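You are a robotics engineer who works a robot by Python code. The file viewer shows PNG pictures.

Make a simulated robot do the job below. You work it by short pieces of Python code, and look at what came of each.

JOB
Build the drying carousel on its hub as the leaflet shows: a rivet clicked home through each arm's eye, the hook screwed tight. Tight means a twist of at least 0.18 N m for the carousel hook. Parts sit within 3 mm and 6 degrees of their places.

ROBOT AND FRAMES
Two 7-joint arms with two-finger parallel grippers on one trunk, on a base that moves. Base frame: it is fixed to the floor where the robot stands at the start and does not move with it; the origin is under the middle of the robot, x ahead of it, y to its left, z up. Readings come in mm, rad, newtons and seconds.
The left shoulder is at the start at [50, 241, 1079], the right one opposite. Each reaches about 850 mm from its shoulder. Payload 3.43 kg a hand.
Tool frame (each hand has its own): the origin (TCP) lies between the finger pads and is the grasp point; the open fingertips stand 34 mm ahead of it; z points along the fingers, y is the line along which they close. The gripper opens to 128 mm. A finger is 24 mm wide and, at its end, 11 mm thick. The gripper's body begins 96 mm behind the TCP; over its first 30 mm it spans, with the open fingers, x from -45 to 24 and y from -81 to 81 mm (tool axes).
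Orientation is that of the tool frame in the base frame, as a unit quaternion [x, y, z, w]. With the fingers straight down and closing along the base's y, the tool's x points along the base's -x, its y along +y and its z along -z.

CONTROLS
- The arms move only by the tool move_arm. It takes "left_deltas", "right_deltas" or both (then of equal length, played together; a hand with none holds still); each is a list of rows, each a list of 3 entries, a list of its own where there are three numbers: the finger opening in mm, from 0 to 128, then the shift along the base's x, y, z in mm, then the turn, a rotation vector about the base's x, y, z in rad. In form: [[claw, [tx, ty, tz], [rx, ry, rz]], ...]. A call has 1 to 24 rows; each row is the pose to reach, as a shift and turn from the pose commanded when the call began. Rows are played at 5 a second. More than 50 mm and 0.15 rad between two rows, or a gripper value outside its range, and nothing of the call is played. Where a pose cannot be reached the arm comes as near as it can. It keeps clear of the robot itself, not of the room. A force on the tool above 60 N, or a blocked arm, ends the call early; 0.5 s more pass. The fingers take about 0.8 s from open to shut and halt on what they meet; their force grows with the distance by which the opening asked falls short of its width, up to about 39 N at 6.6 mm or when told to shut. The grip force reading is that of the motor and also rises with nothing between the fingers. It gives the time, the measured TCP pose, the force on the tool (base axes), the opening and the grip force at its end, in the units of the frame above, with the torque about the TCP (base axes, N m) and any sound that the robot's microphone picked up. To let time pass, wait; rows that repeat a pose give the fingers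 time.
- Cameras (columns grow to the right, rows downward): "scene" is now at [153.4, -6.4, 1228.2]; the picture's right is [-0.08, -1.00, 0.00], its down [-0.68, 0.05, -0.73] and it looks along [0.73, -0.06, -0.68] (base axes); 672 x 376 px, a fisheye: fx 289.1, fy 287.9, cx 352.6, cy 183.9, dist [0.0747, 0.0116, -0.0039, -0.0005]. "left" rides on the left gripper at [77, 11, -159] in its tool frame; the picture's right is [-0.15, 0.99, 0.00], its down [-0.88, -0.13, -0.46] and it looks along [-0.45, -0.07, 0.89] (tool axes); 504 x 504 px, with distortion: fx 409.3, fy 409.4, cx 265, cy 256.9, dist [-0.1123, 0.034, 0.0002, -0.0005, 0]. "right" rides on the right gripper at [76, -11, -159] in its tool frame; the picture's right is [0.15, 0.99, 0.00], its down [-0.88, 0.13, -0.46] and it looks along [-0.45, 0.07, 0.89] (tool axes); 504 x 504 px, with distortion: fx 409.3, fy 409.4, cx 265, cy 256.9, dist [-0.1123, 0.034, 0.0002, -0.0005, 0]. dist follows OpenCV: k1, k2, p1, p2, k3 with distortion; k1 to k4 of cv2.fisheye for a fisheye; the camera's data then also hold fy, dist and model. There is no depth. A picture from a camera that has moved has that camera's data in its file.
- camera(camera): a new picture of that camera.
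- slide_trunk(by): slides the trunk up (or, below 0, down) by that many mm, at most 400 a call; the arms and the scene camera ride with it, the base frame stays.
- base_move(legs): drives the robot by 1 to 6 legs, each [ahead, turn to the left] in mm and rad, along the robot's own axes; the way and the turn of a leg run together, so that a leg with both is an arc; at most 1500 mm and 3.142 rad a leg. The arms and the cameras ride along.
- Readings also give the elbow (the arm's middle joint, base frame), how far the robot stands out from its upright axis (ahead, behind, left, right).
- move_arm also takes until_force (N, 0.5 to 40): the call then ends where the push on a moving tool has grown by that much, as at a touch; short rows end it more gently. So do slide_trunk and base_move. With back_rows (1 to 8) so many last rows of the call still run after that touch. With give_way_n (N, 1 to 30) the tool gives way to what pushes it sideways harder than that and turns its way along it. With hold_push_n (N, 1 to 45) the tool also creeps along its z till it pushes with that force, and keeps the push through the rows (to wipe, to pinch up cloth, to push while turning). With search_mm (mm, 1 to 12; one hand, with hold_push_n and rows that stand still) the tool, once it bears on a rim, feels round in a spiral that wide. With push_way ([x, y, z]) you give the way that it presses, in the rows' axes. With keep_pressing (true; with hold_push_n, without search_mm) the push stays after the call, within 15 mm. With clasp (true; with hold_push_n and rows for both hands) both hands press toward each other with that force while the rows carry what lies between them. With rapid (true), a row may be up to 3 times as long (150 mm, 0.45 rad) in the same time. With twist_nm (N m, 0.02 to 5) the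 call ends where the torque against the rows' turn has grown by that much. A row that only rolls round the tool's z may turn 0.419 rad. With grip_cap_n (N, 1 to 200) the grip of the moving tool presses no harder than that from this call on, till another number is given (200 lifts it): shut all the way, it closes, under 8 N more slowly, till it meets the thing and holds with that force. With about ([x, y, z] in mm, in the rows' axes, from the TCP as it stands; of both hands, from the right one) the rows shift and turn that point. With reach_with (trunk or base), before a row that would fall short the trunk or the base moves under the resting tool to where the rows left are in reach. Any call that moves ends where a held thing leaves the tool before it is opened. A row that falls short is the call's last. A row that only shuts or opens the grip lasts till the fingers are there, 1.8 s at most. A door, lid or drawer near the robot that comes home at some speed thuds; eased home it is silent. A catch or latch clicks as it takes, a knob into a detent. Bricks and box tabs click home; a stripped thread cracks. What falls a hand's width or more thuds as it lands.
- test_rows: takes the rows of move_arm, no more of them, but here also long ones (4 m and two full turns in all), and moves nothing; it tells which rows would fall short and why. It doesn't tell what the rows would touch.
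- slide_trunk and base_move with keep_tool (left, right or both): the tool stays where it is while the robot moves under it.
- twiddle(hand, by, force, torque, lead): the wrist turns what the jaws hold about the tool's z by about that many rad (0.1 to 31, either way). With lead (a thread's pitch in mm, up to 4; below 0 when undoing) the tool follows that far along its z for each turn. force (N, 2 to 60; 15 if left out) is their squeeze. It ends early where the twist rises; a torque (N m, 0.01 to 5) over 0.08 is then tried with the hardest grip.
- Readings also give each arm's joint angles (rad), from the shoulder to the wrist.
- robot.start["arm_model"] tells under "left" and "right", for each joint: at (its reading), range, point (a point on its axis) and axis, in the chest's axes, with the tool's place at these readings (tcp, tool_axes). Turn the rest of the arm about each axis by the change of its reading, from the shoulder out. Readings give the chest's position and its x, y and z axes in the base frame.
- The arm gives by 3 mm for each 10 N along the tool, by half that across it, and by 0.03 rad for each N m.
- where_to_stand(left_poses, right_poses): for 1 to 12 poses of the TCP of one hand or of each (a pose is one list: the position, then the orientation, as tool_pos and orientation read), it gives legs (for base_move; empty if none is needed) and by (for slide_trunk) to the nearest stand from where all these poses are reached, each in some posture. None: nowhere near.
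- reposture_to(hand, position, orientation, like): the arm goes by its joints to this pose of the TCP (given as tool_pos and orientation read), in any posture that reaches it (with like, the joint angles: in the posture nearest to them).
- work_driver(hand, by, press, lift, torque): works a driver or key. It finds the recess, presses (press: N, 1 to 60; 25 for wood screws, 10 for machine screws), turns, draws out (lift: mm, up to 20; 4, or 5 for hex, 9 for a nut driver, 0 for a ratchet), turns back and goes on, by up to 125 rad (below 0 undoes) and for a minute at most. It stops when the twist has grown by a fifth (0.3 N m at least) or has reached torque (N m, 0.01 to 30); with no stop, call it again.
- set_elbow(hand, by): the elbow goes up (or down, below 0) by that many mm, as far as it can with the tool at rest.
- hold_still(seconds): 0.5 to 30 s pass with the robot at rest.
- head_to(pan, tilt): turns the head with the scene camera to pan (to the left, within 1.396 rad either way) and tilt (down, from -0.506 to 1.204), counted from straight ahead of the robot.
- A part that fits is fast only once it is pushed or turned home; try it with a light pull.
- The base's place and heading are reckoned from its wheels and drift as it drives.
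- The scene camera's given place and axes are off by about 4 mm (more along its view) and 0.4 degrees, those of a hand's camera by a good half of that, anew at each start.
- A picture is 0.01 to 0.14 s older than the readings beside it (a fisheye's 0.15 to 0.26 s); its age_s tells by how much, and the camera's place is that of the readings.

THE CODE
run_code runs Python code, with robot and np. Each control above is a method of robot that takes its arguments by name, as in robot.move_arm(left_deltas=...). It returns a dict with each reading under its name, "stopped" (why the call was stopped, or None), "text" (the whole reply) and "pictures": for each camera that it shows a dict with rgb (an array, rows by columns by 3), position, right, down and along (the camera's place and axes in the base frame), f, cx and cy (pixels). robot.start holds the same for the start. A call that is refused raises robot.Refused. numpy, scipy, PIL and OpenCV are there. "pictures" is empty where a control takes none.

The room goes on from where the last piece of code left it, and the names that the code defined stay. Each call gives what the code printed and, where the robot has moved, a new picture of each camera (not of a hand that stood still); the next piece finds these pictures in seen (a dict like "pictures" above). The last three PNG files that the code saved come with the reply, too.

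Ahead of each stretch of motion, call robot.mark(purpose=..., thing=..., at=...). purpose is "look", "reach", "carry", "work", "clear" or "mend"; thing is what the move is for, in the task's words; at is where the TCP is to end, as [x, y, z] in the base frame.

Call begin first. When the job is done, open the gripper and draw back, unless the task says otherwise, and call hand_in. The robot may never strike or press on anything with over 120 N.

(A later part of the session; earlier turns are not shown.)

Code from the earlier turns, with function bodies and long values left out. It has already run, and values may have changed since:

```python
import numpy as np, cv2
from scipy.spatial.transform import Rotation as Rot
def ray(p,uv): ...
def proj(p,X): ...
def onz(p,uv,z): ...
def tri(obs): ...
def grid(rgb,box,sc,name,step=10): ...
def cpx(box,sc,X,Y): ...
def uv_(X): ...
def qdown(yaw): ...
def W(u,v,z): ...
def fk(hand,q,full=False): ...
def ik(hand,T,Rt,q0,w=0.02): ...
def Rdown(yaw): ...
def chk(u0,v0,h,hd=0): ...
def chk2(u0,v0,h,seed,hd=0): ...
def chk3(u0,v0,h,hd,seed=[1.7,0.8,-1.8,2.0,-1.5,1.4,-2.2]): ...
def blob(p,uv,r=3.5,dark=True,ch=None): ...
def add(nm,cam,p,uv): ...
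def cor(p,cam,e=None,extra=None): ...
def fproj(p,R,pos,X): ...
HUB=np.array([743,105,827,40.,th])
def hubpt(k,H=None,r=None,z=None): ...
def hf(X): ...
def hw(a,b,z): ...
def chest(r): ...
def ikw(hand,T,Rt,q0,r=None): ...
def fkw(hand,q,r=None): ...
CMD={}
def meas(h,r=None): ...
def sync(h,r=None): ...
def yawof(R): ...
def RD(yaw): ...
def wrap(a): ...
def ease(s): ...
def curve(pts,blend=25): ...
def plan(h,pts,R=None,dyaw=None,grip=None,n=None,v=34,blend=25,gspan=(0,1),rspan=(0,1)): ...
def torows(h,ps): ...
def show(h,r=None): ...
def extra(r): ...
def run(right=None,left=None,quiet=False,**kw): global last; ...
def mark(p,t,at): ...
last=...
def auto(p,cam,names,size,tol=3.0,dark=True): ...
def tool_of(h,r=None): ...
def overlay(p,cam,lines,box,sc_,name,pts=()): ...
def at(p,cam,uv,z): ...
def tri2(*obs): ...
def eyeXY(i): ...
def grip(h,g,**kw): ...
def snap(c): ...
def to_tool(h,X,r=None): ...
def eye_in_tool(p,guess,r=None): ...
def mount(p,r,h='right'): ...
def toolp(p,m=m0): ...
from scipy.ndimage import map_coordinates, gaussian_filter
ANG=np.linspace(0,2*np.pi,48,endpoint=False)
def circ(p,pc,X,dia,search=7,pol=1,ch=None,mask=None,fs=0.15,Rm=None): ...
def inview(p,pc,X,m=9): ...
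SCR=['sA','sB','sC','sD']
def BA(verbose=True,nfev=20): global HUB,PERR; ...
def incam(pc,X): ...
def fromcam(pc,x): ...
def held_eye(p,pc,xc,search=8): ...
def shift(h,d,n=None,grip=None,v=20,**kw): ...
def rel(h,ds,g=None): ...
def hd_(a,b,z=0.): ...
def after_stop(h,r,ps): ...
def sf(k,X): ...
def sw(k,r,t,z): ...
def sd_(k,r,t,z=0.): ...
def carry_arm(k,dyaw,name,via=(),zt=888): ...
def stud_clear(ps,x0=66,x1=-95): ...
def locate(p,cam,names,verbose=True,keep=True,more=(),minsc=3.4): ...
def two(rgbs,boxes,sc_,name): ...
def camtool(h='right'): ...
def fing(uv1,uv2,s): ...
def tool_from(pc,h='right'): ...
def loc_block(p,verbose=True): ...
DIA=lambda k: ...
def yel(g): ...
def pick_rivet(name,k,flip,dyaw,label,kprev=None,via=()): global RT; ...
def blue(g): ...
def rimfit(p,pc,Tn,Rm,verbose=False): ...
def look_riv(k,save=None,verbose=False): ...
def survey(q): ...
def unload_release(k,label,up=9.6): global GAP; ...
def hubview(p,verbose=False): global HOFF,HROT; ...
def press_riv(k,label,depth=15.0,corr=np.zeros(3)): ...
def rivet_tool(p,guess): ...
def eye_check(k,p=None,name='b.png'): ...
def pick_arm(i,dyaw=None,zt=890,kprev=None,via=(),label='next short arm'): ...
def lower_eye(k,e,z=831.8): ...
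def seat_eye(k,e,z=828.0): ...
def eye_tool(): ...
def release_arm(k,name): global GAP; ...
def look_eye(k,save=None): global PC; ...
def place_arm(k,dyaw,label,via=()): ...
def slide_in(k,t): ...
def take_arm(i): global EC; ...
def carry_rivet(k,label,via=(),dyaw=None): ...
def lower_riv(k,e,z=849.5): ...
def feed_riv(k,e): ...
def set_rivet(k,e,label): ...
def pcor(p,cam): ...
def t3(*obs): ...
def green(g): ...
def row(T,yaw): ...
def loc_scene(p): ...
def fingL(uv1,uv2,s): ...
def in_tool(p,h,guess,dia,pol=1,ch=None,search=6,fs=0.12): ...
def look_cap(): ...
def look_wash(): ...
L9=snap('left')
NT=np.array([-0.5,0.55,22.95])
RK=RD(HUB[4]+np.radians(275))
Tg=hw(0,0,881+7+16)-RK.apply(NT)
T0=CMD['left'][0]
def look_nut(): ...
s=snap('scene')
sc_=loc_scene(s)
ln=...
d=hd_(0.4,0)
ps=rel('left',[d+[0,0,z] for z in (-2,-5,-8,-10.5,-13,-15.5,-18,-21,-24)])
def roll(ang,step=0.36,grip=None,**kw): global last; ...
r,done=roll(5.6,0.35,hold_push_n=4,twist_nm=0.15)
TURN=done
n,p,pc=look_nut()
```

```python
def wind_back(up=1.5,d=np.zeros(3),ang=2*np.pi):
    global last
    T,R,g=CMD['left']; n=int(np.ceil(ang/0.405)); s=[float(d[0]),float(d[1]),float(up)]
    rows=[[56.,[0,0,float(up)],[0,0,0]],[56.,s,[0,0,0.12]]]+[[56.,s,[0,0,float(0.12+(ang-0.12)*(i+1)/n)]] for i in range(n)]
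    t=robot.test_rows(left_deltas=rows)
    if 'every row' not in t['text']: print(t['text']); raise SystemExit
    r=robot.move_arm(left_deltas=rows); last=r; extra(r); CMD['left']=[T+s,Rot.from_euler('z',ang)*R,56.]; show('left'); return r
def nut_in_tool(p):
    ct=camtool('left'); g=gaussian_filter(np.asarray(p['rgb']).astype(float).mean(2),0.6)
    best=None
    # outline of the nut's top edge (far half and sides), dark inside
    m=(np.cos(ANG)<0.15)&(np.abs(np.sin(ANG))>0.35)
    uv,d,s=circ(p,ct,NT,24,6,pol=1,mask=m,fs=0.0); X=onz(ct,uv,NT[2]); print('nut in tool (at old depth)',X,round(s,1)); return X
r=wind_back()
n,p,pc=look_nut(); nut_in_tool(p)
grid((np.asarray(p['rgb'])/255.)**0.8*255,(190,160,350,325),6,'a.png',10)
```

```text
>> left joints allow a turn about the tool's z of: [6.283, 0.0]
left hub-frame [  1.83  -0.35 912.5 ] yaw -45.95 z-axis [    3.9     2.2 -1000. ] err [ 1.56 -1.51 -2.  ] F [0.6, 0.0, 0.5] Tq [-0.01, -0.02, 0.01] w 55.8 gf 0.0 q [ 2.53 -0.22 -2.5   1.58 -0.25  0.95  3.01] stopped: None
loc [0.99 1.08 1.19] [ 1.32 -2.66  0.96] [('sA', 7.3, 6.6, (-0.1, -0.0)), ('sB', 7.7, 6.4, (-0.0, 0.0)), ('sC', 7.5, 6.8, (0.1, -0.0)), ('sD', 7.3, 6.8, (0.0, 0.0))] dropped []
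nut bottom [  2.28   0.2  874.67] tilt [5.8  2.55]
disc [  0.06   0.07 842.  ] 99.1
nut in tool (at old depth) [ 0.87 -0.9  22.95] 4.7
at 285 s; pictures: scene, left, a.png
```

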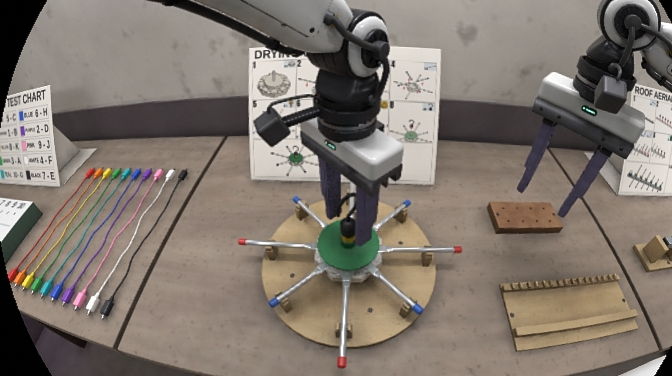

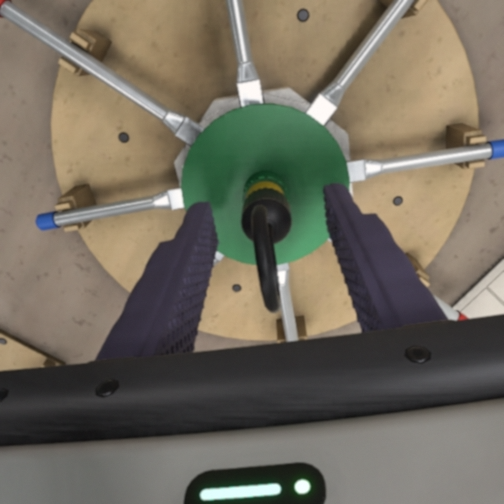

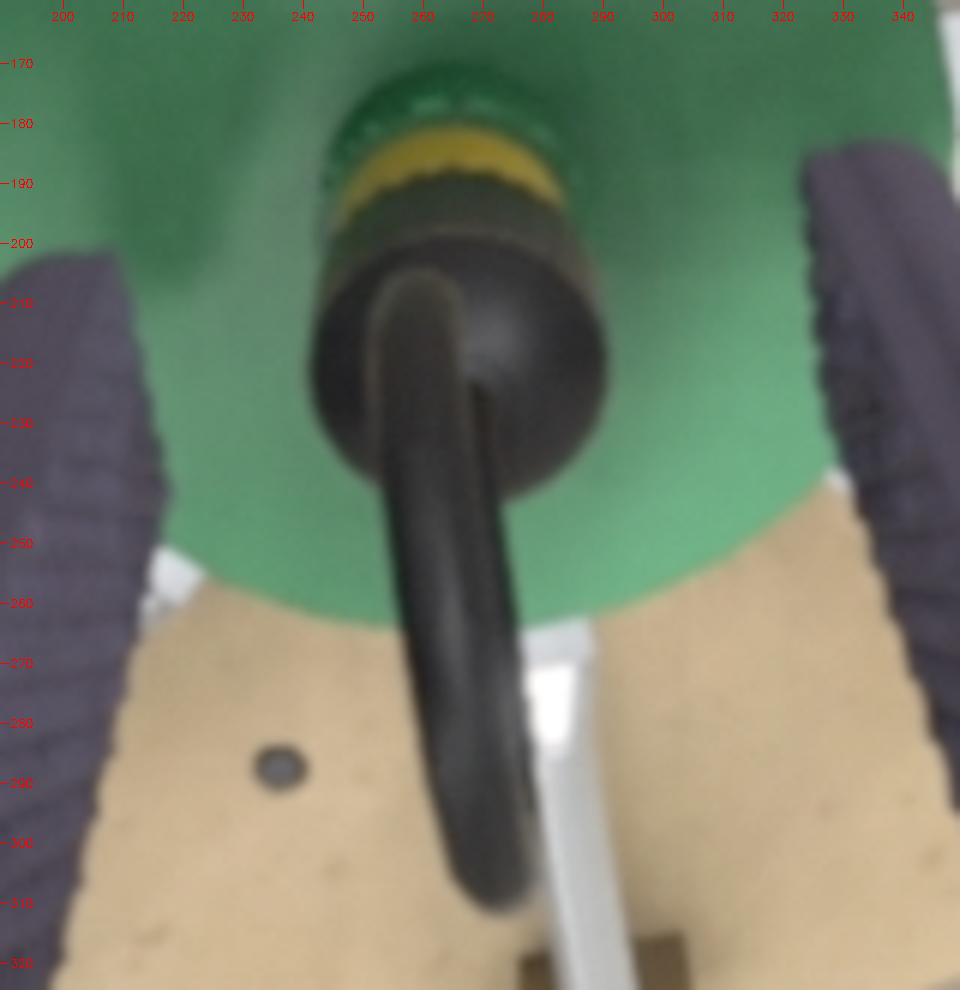

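```python
def close_on_nut(X,gain=0.6,dz=0.0):
    T,R,g=CMD['left']; d=R.apply([X[0]+0.2,X[1]-0.55,0])*gain+[0,0,dz]
    return run(left=[(44,T+d,R),(0,T+d,R)] if np.linalg.norm(d)>0.4 else [(0,T,R)],quiet=True)
X=nut_in_tool(p); r=close_on_nut(X); show('left')
r,done=roll(5.5,0.37,hold_push_n=3,twist_nm=0.15); TURN+=done
n,p,pc=look_nut(); nut_in_tool(p); print(TURN/2/np.pi)
```

```text
nut in tool (at old depth) [ 0.87 -0.9  22.95] 4.7
left hub-frame [  0.42   0.69 913.5 ] yaw -46.01 z-axis [    1.1     1.7 -1000. ] err [ 1.7  -0.29 -1.  ] F [0.0, 0.0, -0.6] Tq [0.02, 0.04, 0.0] w 24.0 gf 39.1 q [ 2.53 -0.22 -2.5   1.59 -0.25  0.95  3.01] stopped: None
  >> left joints allow a turn about the tool's z of: [1.047, -5.585]
left hub-frame [ -0.57  -0.05 913.2 ] yaw -1.24 z-axis [   -1.5     2.4 -1000. ] err [ 0.5  -0.59  0.  ] F [-2.9, 0.4, 1.9] Tq [0.06, 0.21, 0.02] w 24.0 gf 39.2 q [ 1.85  0.17 -1.66  1.58 -1.29  1.53 -1.89] stopped: None
turned 5.5
loc [-0.33  0.03  1.03] [ 0.61  0.73 -0.58] [('sA', 7.7, 6.2, (-0.1, -0.0)), ('sB', 7.8, 5.5, (0.0, 0.1)), ('sD', 7.5, 6.6, (0.0, -0.0))] dropped []
nut bottom [  0.93   0.61 874.39] tilt [-1.91  1.57]
disc [  0.2    0.87 842.  ] 99.0
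nut in tool (at old depth) [ 0.43  0.61 22.95] 4.5
1.7666198683200383
at 290 s; pictures: scene, left
```

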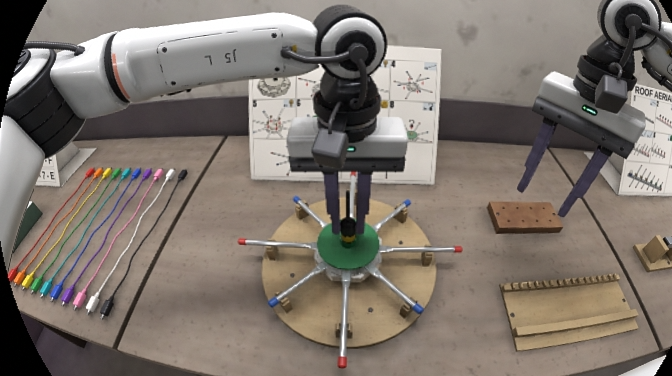

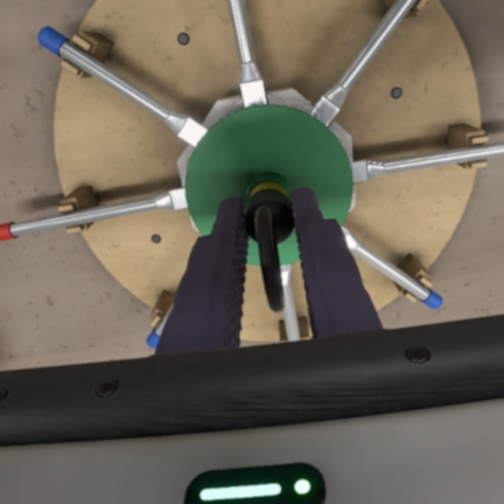

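```python
s=seen['scene']; sc_=loc_scene(s)
def rings(zb): return [[hw(r_*np.cos(a),0.4+r_*np.sin(a),z) for a in np.linspace(np.pi/2,1.5*np.pi,20)] for r_,z in [(12,zb),(12,zb+16),(11,856.5),(11,866.8),(13,842)]]
s2_=dict(s); s2_['rgb']=((np.asarray(s['rgb'])/255.)**0.65*255).astype('uint8'); q=dict(sc_); q['rgb']=s2_['rgb']
overlay(q,None,rings(872.5),(330,212,368,256),20,'a.png'); overlay(q,None,[],(330,212,368,256),20,'b.png')
```

```text
scene loc [('sA', (-0.0, 0.0)), ('sB', (-0.0, 0.0)), ('sD', (0.1, 0.0)), ('bs1', (0.1, 0.1)), ('bs2', (-0.1, -0.1)), ('rs1', (-0.1, -0.2)), ('rs2', (0.1, 0.1))]
at 290 s; pictures: a.png, b.png
```

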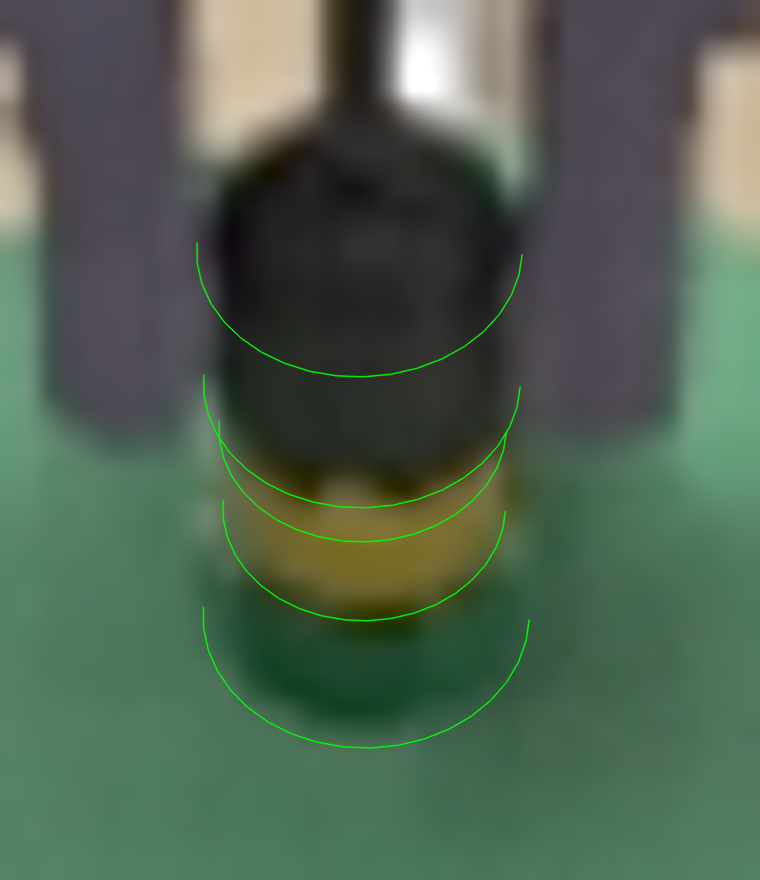

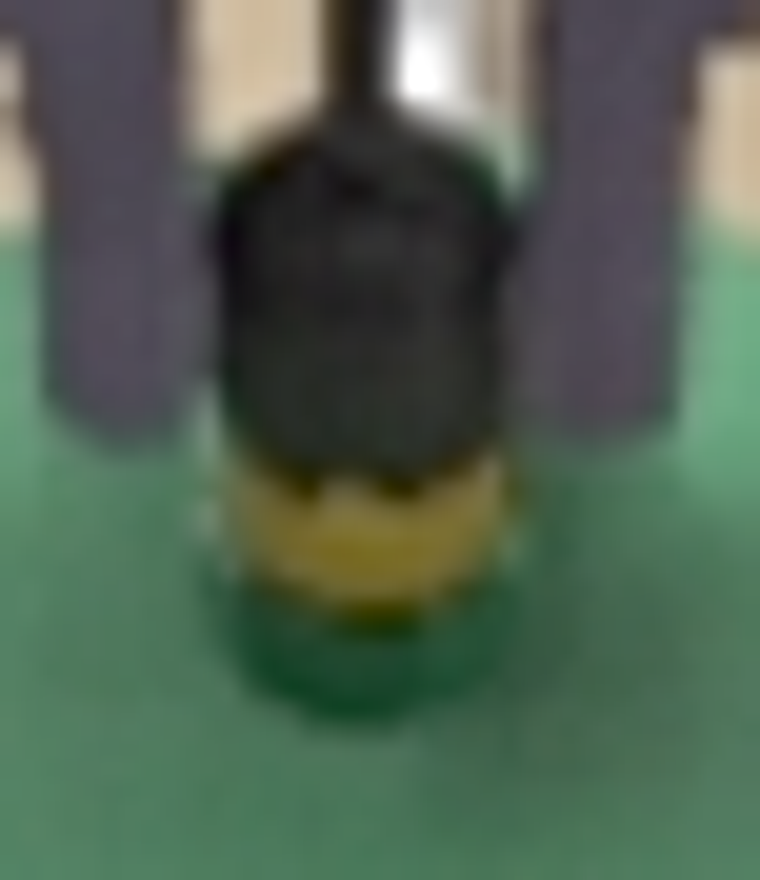

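```python
def regrip(up=1.0):
    global last
    T,R,g=CMD['left']; F=np.array(last['left_wrist_force']); d=np.clip(F[:2]*0.15,-0.7,0.7); ang=np.pi; n=8
    s=[float(d[0]),float(d[1]),float(up)]
    rows=[[56.,s,[0,0,0]]]+[[56.,s,[0,0,float(ang*(i+1)/n)]] for i in range(n)]+[[0.,s,[0,0,float(ang)]]]
    r=robot.move_arm(left_deltas=rows); last=r
    CMD['left']=[T+s,Rot.from_euler('z',ang)*R,0.]
    print('regrip: F',r['left_wrist_force'],'Tz',r['left_torque'][2],'w',r['left_grip_width'],'z',r['left_tool_pos'][2],r['stopped'],r['text'].split('heard')[1] if 'heard' in r['text'] else '')
    assert not r['stopped'] and 22<r['left_grip_width']<25.5
def depth():
    p=snap('left'); pc=locate(p,'left',SCR,keep=False,verbose=False); Tn,Rm=tool_from(pc,'left')
    m=(np.cos(ANG)<0.15)&(np.abs(np.sin(ANG))>0.35); ct=camtool('left')
    uv,d,s=circ(p,ct,NT,24,5,pol=1,mask=m,fs=0.0)
    ring=np.c_[np.cos(ANG),np.sin(ANG),0*ANG]*49.6; u=proj(pc,hw(0,0,842)+ring); ok=np.array([not(abs(a-270)<95 and b>180) for a,b in u])
    ud,d,s=circ(p,pc,hw(0,0,842),99.3,3,pol=-1,ch=green,mask=ok,fs=0.0); C=onz(pc,ud,842)
    dr=ray(pc,uv); o=pc['position']; t=((C-o)[:2]@dr[:2])/(dr[:2]@dr[:2]); Z=(o+t*dr)[2]
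    print('turns %.2f'%(TURN/2/np.pi),'tool z %.1f'%Tn[2],'nut bottom by parallax %.1f'%(Z-16),'nut in tool',onz(ct,uv,NT[2])[:2],'disc',hf(C)[:2]); return p
depth()
for i in range(3):
    regrip(); r,done=roll(np.pi,0.395,hold_push_n=3,twist_nm=0.15); TURN+=done; p=depth()
    if r['stopped']: break
```

```text
turns 1.77 tool z 913.3 nut bottom by parallax 873.9 nut in tool [0.41 0.63] disc [0.3  0.79]
regrip: F [0.1, 0.6, -0.3] Tz -0.01 w 23.4 z 912.9 None 
  >> left joints allow a turn about the tool's z of: [1.047, -5.585]
left hub-frame [ -0.23  -0.34 911.1 ] yaw -1.36 z-axis [   -2.4    -1.5 -1000. ] err [ 1.14 -1.05  0.  ] F [-1.0, 0.2, 2.9] Tq [-0.05, 0.03, 0.02] w 23.4 gf 39.0 q [ 1.82  0.18 -1.63  1.59 -1.32  1.55 -1.88] stopped: None
turned 3.14
turns 2.27 tool z 912.4 nut bottom by parallax 872.6 nut in tool [0.11 0.34] disc [0.31 0.66]
regrip: F [-0.7, 0.4, 0.0] Tz -0.02 w 23.3 z 909.7 None 
  >> left joints allow a turn about the tool's z of: [1.047, -5.585]
left hub-frame [  1.86   0.1  909.2 ] yaw -1.11 z-axis [   -4.3    -1.1 -1000. ] err [ 3.39 -1.48  0.  ] F [-1.5, 1.1, 2.7] Tq [0.03, 0.12, 0.06] w 23.3 gf 38.7 q [ 1.79  0.18 -1.59  1.59 -1.35  1.58 -1.87] stopped: None
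turned 3.14
turns 2.77 tool z 911.4 nut bottom by parallax 871.8 nut in tool [0.33 0.87] disc [0.32 0.47]
regrip: F [-0.8, 0.6, 0.9] Tz 0.03 w 23.2 z 910.6 None 
  >> left joints allow a turn about the tool's z of: [1.047, -5.585]
left hub-frame [  0.42  -0.61 910.  ] yaw -1.00 z-axis [   -2.      0.4 -1000. ] err [ 2.01 -1.75  0.  ] F [0.6, 0.1, 2.7] Tq [0.08, 0.01, 0.02] w 23.2 gf 39.2 q [ 1.77  0.18 -1.57  1.59 -1.37  1.61 -1.86] stopped: None
turned 3.14
turns 3.27 tool z 910.9 nut bottom by parallax 871.5 nut in tool [0.28 0.59] disc [-0.08  0.66]
at 306 s; pictures: scene
```

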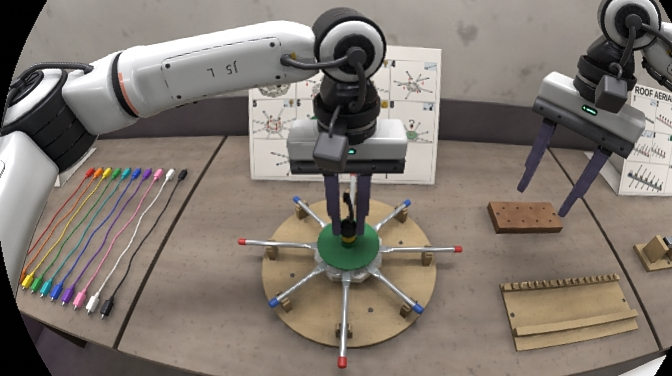

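```python
def regrip(up=1.0,cap=13):
    global last
    T,R,g=CMD['left']; F=np.array(last['left_wrist_force']); d=np.clip(F[:2]*0.15,-0.7,0.7); ang=np.pi; n=8
    s=[float(d[0]),float(d[1]),float(up)]
    rows=[[56.,s,[0,0,0]]]+[[56.,s,[0,0,float(ang*(i+1)/n)]] for i in range(n)]+[[0.,s,[0,0,float(ang)]]]
    r=robot.move_arm(left_deltas=rows,grip_cap_n=cap); last=r
    CMD['left']=[T+s,Rot.from_euler('z',ang)*R,0.]
    print('regrip: F',r['left_wrist_force'],'Tz',r['left_torque'][2],'w',r['left_grip_width'],'gf',r['left_gripper_force'],r['stopped'],r['text'].split('heard')[1] if 'heard' in r['text'] else '')
    assert not r['stopped'] and 22<r['left_grip_width']<26.5
for i in range(3):
    regrip(); r,done=roll(np.pi,0.315,hold_push_n=3,twist_nm=0.1); TURN+=done; p=depth()
    if r['stopped']: break
```

```text
regrip: F [-0.4, 0.3, 0.9] Tz -0.01 w 23.7 gf 9.6 None 
  >> left joints allow a turn about the tool's z of: [1.047, -5.585]
left hub-frame [  0.12   0.13 907.8 ] yaw -1.24 z-axis [   -2.4    -1.5 -1000. ] err [ 1.92 -0.96  0.  ] F [-0.2, 0.9, 2.7] Tq [-0.04, -0.01, 0.05] w 23.2 gf 10.3 q [ 1.74  0.18 -1.54  1.59 -1.4   1.63 -1.86] stopped: None
turned 3.14
turns 3.77 tool z 909.4 nut bottom by parallax 871.7 nut in tool [-0.67  0.47] disc [0.26 0.54]
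regrip: F [0.1, -0.1, 0.3] Tz 0.0 w 23.6 gf 11.5 None 
  >> left joints allow a turn about the tool's z of: [2.443, -4.189]
  >> stopped in row 8 (left hand): the torque grew by the amount asked; the commanded pose is now the measured one
left hub-frame [  0.87  -0.64 908.2 ] yaw 72.34 z-axis [    2.7    -1.  -1000. ] err [ 2.35 -2.1   0.  ] F [0.4, 0.9, 0.1] Tq [0.02, -0.02, -0.1] w 23.5 gf 11.3 q [ 1.78  0.18 -1.59  1.6  -1.36  1.59 -0.58] stopped: stopped in row 8 (left hand): the torque grew by the amount asked; the commanded pose is now the measured one
turned 1.86
turns 4.06 tool z 908.8 nut bottom by parallax 869.4 nut in tool [-0.21  0.55] disc [-0.4   0.34]
at 321 s; pictures: scene, left
```

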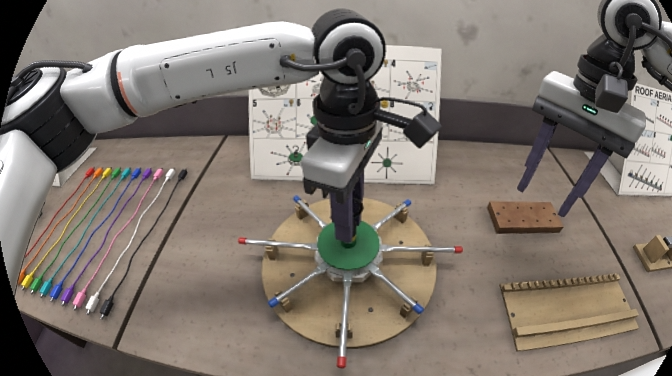

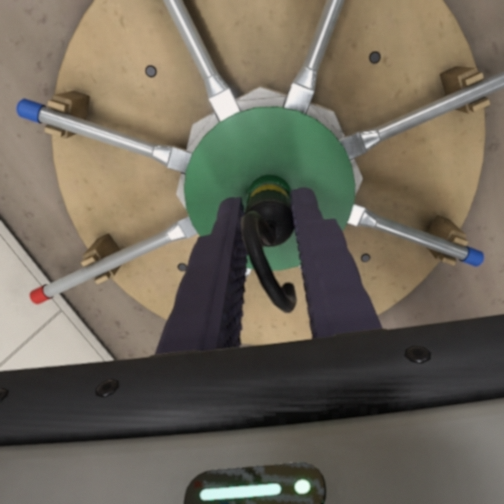

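```python
sync('left'); CMD['left'][2]=0.
T,R,g=CMD['left']
r=robot.move_arm(left_deltas=[[0,[0,0,0],[0,0,0]]]*3,grip_cap_n=26); last=r; extra(r); show('left')
t0=r['left_torque'][2]
pA=snap('left')
r,done=roll(0.30,0.0125,twist_nm=float(0.25-t0)); 
r2=robot.hold_still(seconds=0.5); print(r2['left_torque'],r2['left_wrist_force']); extra(r2)
pB=snap('left'); two([(np.asarray(q['rgb'])/255.)**0.7*255 for q in (pA,pB)],[(215,165,325,325)]*2,5,'a.png')
```

```text
>> left joints allow a turn about the tool's z of: [2.443, -4.189]
left hub-frame [  0.89  -0.96 908.2 ] yaw 72.70 z-axis [    1.8     0.8 -1000. ] err [-0.1 -0.3  0. ] F [0.9, 1.9, 0.1] Tq [0.1, 0.0, -0.1] w 23.4 gf 22.2 q [ 1.78  0.18 -1.59  1.59 -1.36  1.59 -0.57] stopped: None
  >> left joints allow a turn about the tool's z of: [2.094, -4.538]
left hub-frame [  0.81  -0.77 908.2 ] yaw 55.90 z-axis [   -5.7    -1.7 -1000. ] err [-0.1 -0.1  0. ] F [-0.9, -0.2, 0.1] Tq [0.03, -0.01, 0.28] w 23.3 gf 22.4 q [ 1.76  0.18 -1.57  1.59 -1.38  1.6  -0.87] stopped: None
turned 0.3
[0.02, 0.0, 0.25] [-0.4, 0.6, -0.5]
at 330 s; pictures: scene, left, a.png
```

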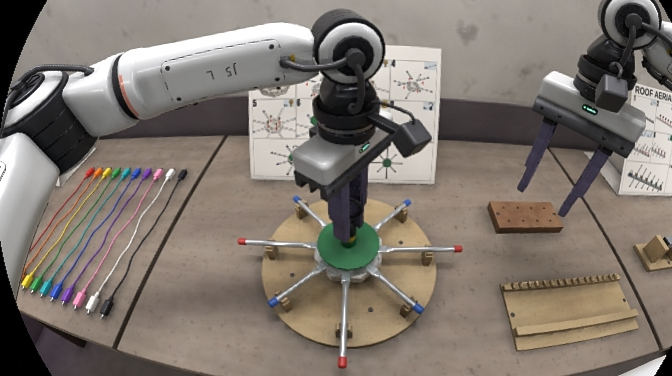

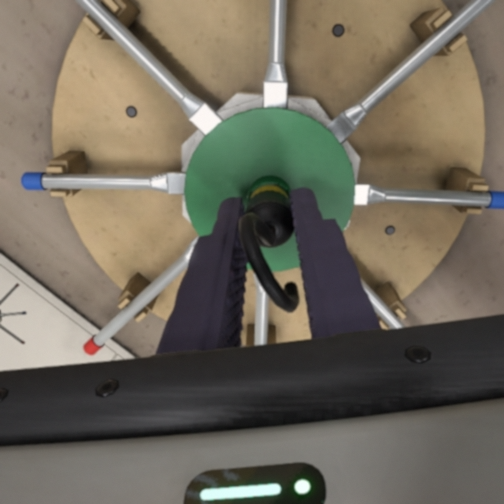

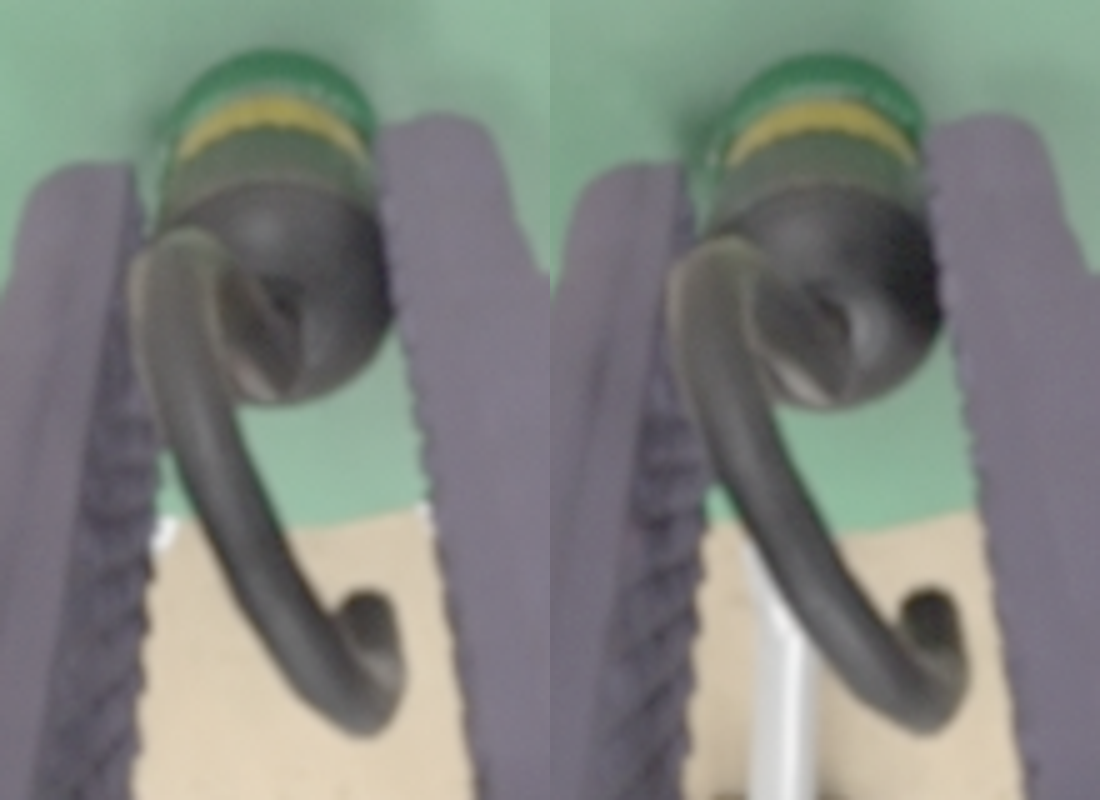

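```python
import inspect
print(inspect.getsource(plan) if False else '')
for c in ['scene','left']:
    p=robot.camera(camera=c)
    from PIL import Image
    pic=p['pictures'][c]
    Image.fromarray(pic['rgb']).resize((pic['rgb'].shape[1]*2,pic['rgb'].shape[0]*2),Image.LANCZOS).save(f'/tmp/now_{c}.png')
print(p['text'])
print(CMD['left'], hf(CMD['left'][0]))
```

```text
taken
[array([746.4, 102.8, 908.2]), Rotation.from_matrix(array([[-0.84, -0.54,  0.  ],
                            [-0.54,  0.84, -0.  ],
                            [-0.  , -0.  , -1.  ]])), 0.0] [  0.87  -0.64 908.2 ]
at 330 s; pictures: now_scene.png, now_left.png
```

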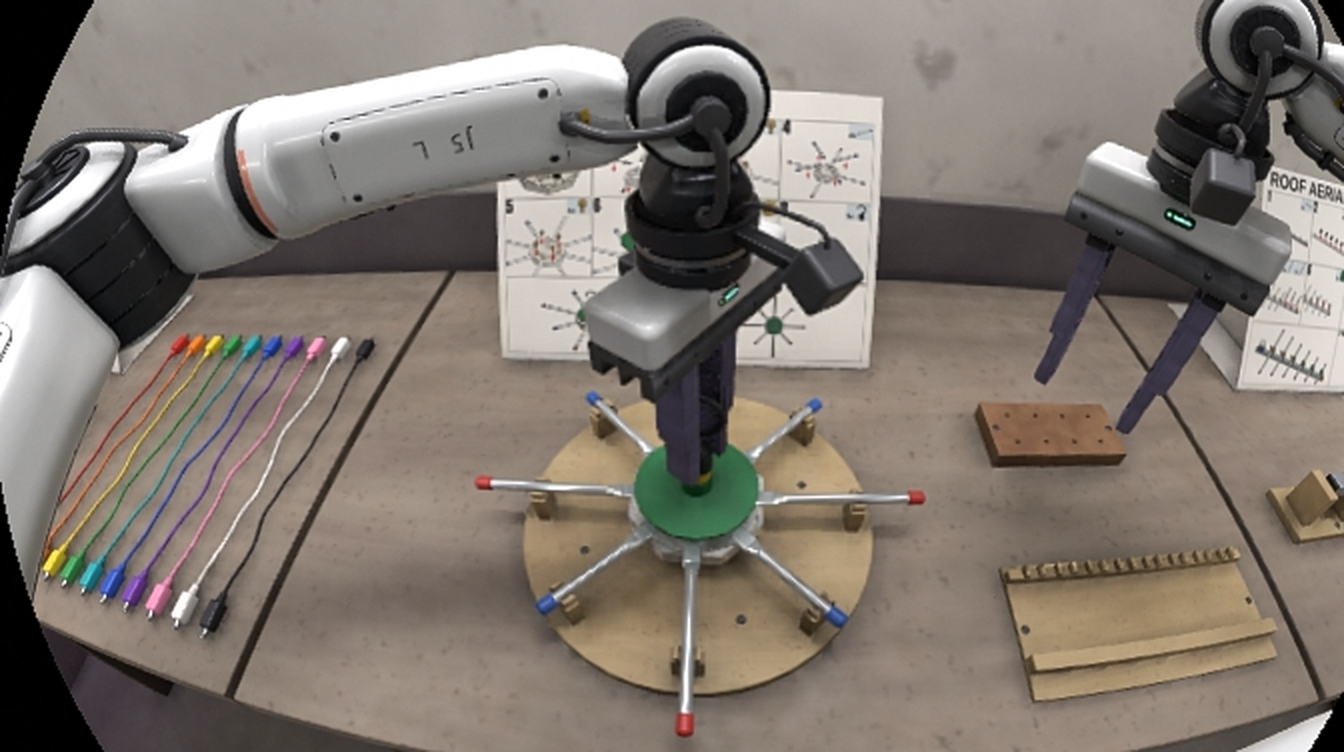

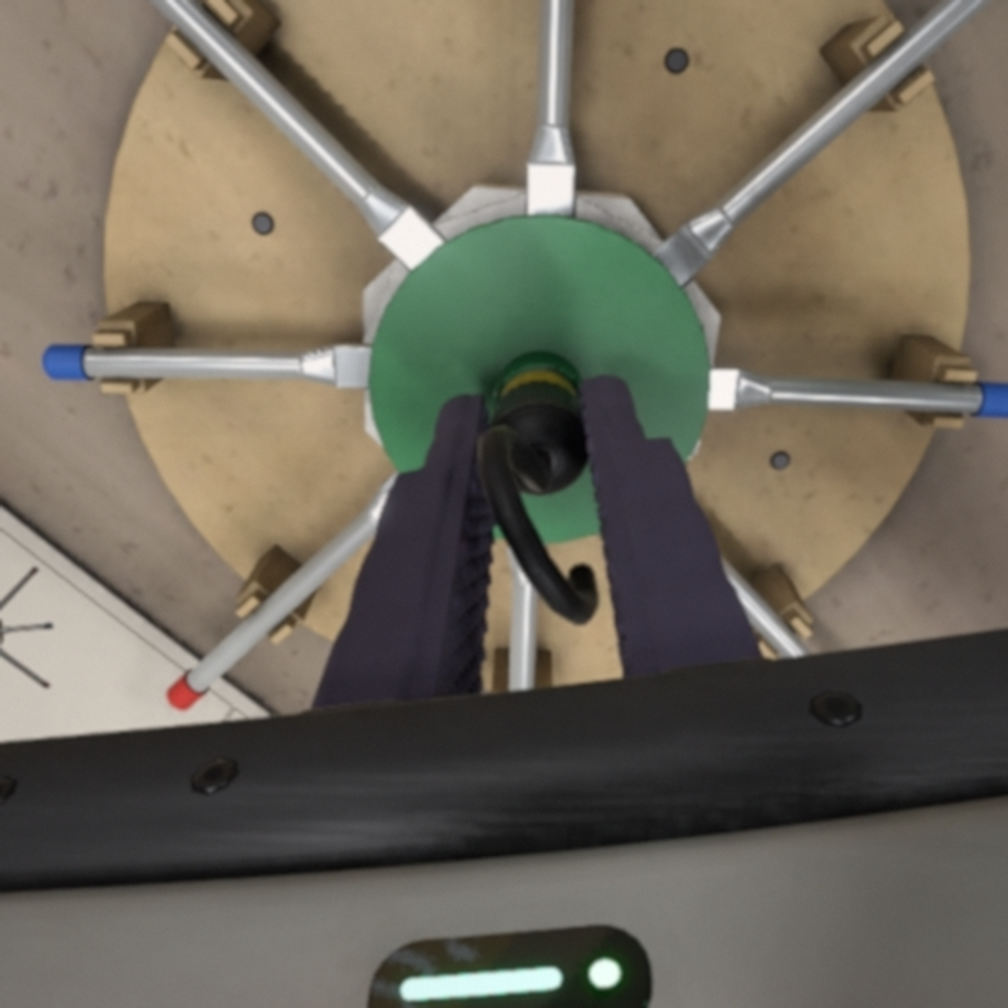

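```python
a=robot.hold_still(seconds=0.6)
print(a['text'])
mark('clear','hook',hw(0,0,1005))
r=robot.move_arm(left_deltas=[[62,[0,0,0],[0,0,0]]]*3)
CMD['left'][2]=62.
print(r['text'])
```

```text
time_s: 331.0
left_tool_pos: [746.2, 102.7, 908.2]
left_orientation: [-0.286, 0.958, -0.001, -0.003]
left_wrist_force: [-0.4, -0.4, 0.6]
left_mean force: [-0.19, -0.02, 0.27]
left_torque: [-0.01, 0.0, 0.18]
left_grip_width: 23.3
left_gripper_force: 21.4
left_joint angles: [1.765, 0.182, -1.567, 1.593, -1.375, 1.602, -0.871]
left_elbow: [762.6, 404.3, 1131.7]
right_tool_pos: [643.1, -170.5, 972.8]
right_orientation: [0.554, 0.832, -0.002, 0.002]
right_wrist_force: [0.8, -0.2, -0.4]
right_mean force: [-0.09, -0.01, -0.02]
right_torque: [-0.05, 0.01, 0.01]
right_grip_width: 59.7
right_gripper_force: 0.1
right_joint angles: [2.023, 1.124, -1.651, 1.944, -1.269, 1.805, -1.396]
right_elbow: [388.9, -312.1, 1135.8]
trunk travel left (down, up): [-241.0, 160.0]
robot x, y, heading: [351.6, 233.6, -0.275]
stands out: [483.0, 280.0, 328.0, 576.0]
chest position: [349.6, 234.7, 1070.2]
chest axes: [[0.9621, -0.2726, 0.0], [0.2726, 0.9621, 0.0], [0.0, 0.0, 1.0]]
head pan, tilt: [-0.077, 0.754]
time_s: 332.1
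left_tool_pos: [745.6, 102.2, 907.0]
left_orientation: [-0.282, 0.959, 0.0, -0.003]
left_wrist_force: [-0.6, 0.1, 1.0]
left_mean force: [-0.28, 0.37, 0.04]
left_torque: [0.01, 0.05, 0.0]
left_grip_width: 62.0
left_gripper_force: 0.0
left_joint angles: [1.765, 0.178, -1.566, 1.588, -1.375, 1.602, -0.881]
left_elbow: [763.1, 405.0, 1130.4]
right_tool_pos: [643.1, -170.5, 972.8]
right_orientation: [0.554, 0.832, -0.002, 0.002]
right_wrist_force: [0.4, 0.1, 0.2]
right_mean force: [0.15, -0.03, 0.21]
right_torque: [0.0, 0.02, 0.01]
right_grip_width: 59.7
right_gripper_force: 0.0
right_joint angles: [2.023, 1.124, -1.651, 1.944, -1.269, 1.805, -1.396]
right_elbow: [388.9, -312.1, 1135.8]
left joints allow a turn about the tool's z of: [2.094, -4.538]
trunk travel left (down, up): [-241.0, 160.0]
robot x, y, heading: [351.6, 233.6, -0.275]
stands out: [483.0, 280.0, 327.0, 576.0]
chest position: [349.7, 234.7, 1070.2]
chest axes: [[0.9621, -0.2726, 0.0], [0.2726, 0.9621, 0.0], [0.0, 0.0, 1.0]]
head pan, tilt: [-0.077, 0.754]
at 332 s; pictures: scene, left
```

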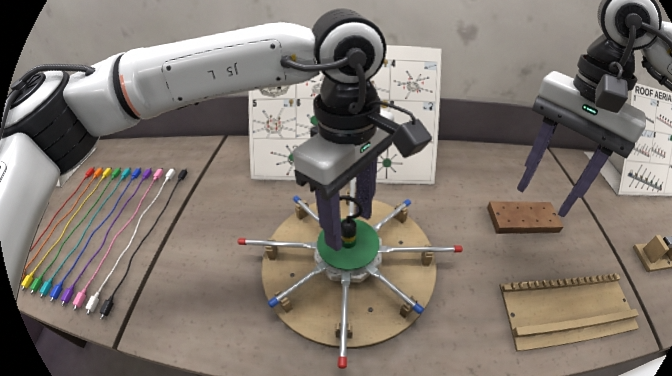

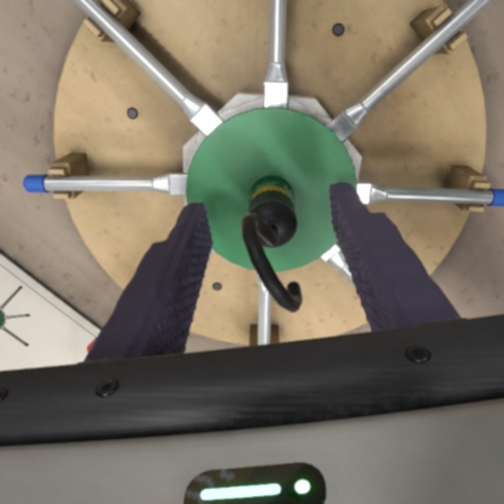

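```python
from PIL import Image
s=seen['scene']['rgb']
Image.fromarray(s[185:285,300:400]).resize((900,900),Image.BICUBIC).save('/tmp/z1.png')
l=seen['left']['rgb']
Image.fromarray(l[150:330,190:370]).resize((900,900),Image.BICUBIC).save('/tmp/z2.png')
import inspect
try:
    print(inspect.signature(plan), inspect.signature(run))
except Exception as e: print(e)
print(HUB, CMD['left'][1].as_rotvec(), RD(HUB[4]).as_quat(), CMD['left'][1].as_quat())
```

```text
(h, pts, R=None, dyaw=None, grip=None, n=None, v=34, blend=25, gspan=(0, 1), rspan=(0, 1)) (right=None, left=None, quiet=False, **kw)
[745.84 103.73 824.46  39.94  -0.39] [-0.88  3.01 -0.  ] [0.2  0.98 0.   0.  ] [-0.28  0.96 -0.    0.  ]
at 332 s; pictures: z1.png, z2.png
```

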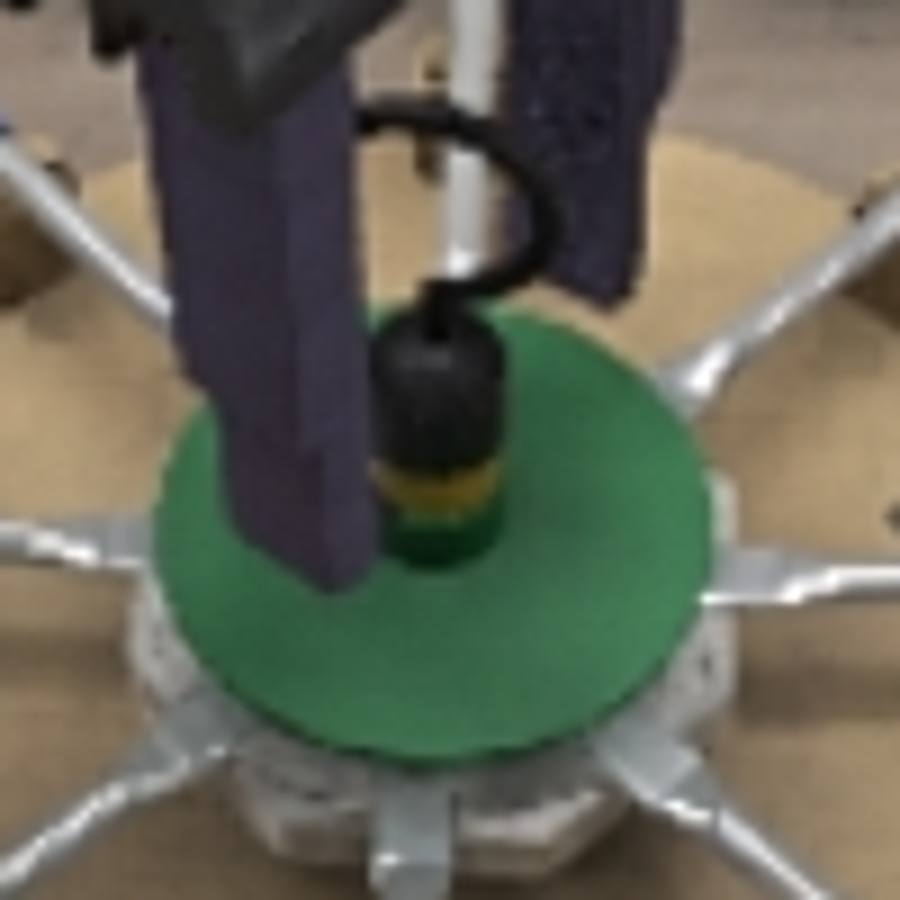

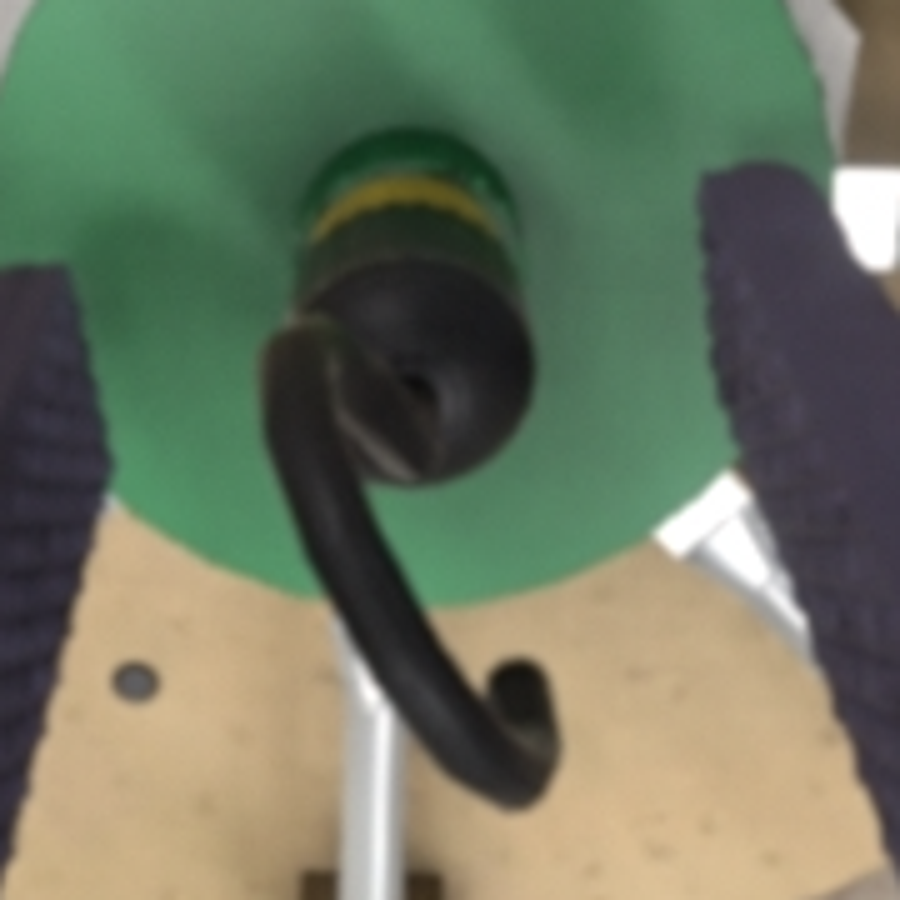

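```python
end=hw(0,240,1020)
mark('clear','hook',end)
T0=CMD['left'][0].copy()
rows=plan('left',[np.array([T0[0],T0[1],1020.]),end],blend=18)
print(type(rows), len(rows))
for x in rows: print(x)
```

```text
<class 'list'> 11
(62.0, array([746.4 , 102.8 , 927.41]), Rotation.from_matrix(array([[-0.84, -0.54,  0.  ],
                            [-0.54,  0.84, -0.  ],
                            [-0.  , -0.  , -1.  ]])))
(62.0, array([746.4 , 102.8 , 953.34]), Rotation.from_matrix(array([[-0.84, -0.54,  0.  ],
                            [-0.54,  0.84, -0.  ],
                            [-0.  , -0.  , -1.  ]])))
(62.0, array([746.4 , 102.8 , 985.15]), Rotation.from_matrix(array([[-0.84, -0.54,  0.  ],
                            [-0.54,  0.84, -0.  ],
                            [-0.  , -0.  , -1.  ]])))
(62.0, array([ 749.68,  110.78, 1018.2 ]), Rotation.from_matrix(array([[-0.84, -0.54,  0.  ],
                            [-0.54,  0.84, -0.  ],
                            [-0.  , -0.  , -1.  ]])))
(62.0, array([ 764.52,  146.91, 1020.  ]), Rotation.from_matrix(array([[-0.84, -0.54,  0.  ],
                            [-0.54,  0.84, -0.  ],
                            [-0.  , -0.  , -1.  ]])))
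(62.0, array([ 779.84,  184.18, 1020.  ]), Rotation.from_matrix(array([[-0.84, -0.54,  0.  ],
                            [-0.54,  0.84, -0.  ],
                            [-0.  , -0.  , -1.  ]])))
(62.0, array([ 794.78,  220.54, 1020.  ]), Rotation.from_matrix(array([[-0.84, -0.54,  0.  ],
                            [-0.54,  0.84, -0.  ],
                            [-0.  , -0.  , -1.  ]])))
(62.0, array([ 808.62,  254.21, 1020.  ]), Rotation.from_matrix(array([[-0.84, -0.54,  0.  ],
                            [-0.54,  0.84, -0.  ],
                            [-0.  , -0.  , -1.  ]])))
(62.0, array([ 820.71,  283.63, 1020.  ]), Rotation.from_matrix(array([[-0.84, -0.54,  0.  ],
                            [-0.54,  0.84, -0.  ],
                            [-0.  , -0.  , -1.  ]])))
(62.0, array([ 830.56,  307.61, 1020.  ]), Rotation.from_matrix(array([[-0.84, -0.54,  0.  ],
                            [-0.54,  0.84, -0.  ],
                            [-0.  , -0.  , -1.  ]])))
(62.0, array([ 837.87,  325.38, 1020.  ]), Rotation.from_matrix(array([[-0.84, -0.54,  0.  ],
                            [-0.54,  0.84, -0.  ],
                            [-0.  , -0.  , -1.  ]])))
at 332 s; pictures: none, as the robot has not moved
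```

```python
end=np.array([770.,340.,1020.])
mark('clear','hook',end)
rows=plan('left',[np.array([T0[0],T0[1],1020.]),end],blend=18)
r=run(left=rows)
s=robot.camera(camera='scene')['pictures']['scene']['rgb']
Image.fromarray(s[30:376,180:520]).resize((1020,1038),Image.LANCZOS).save('/tmp/fin.png')
```

```text
>> left joints allow a turn about the tool's z of: [1.92, -4.538]
left hub-frame [ -68.81  226.39 1018.3 ] yaw 55.07 z-axis [   -5.2    -3.6 -1000. ] err [-0.9 -0.8 -1.7] F [-1.1, -0.3, -0.2] Tq [0.02, -0.01, 0.01] w 62.0 gf 0.0 q [ 2.06  0.89 -1.53  1.95 -1.12  1.83 -1.17] stopped: None
at 335 s; pictures: scene, left, fin.png
```

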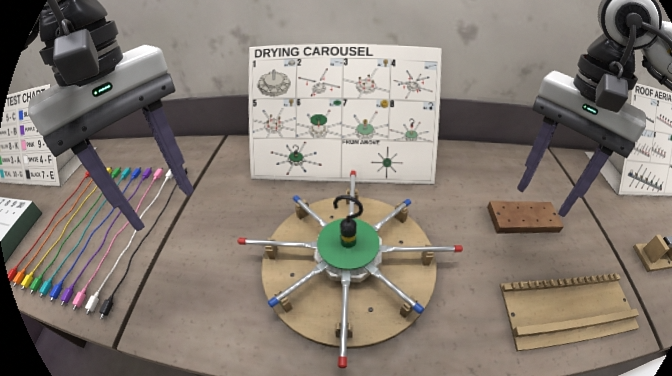

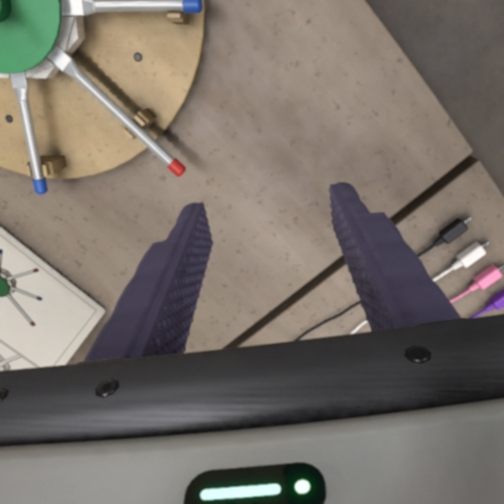

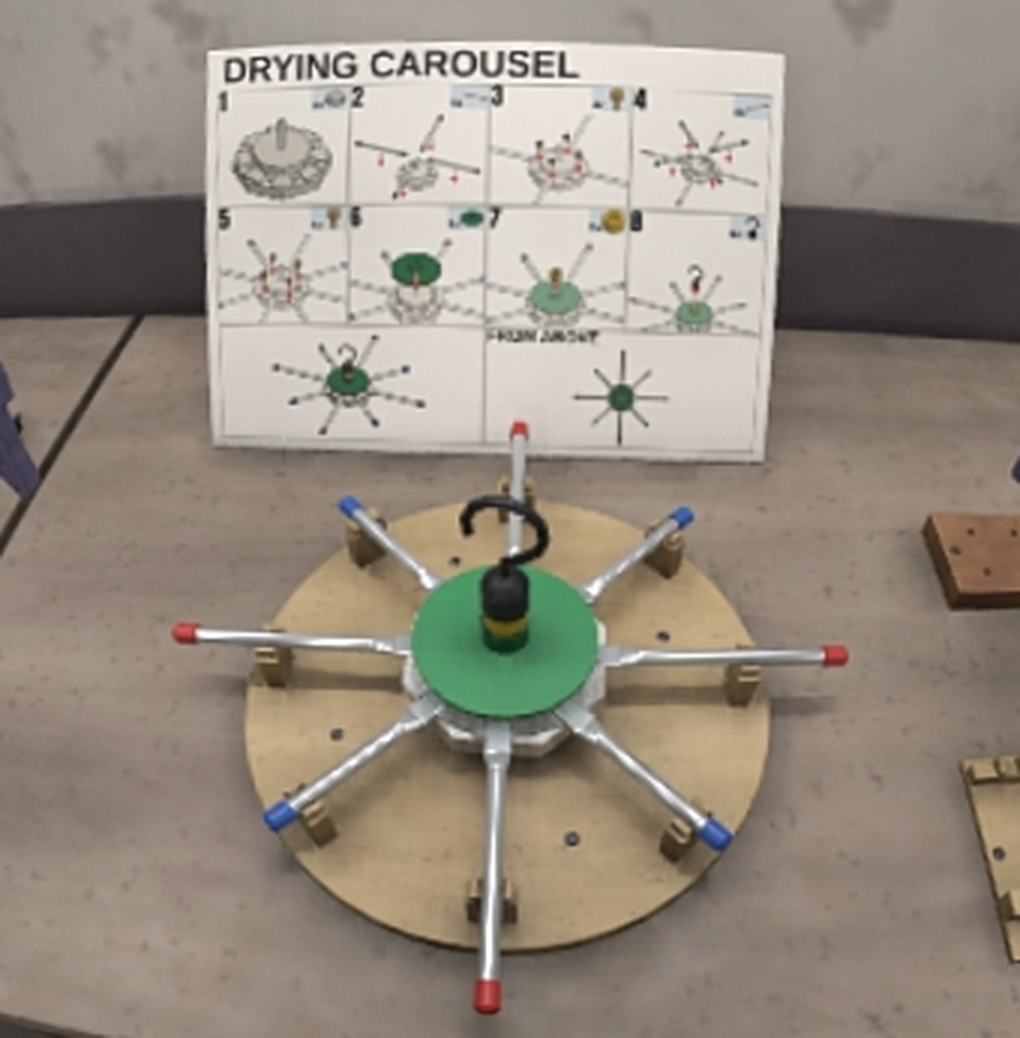

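Request:
hand_in()

```text
Handed in.
```

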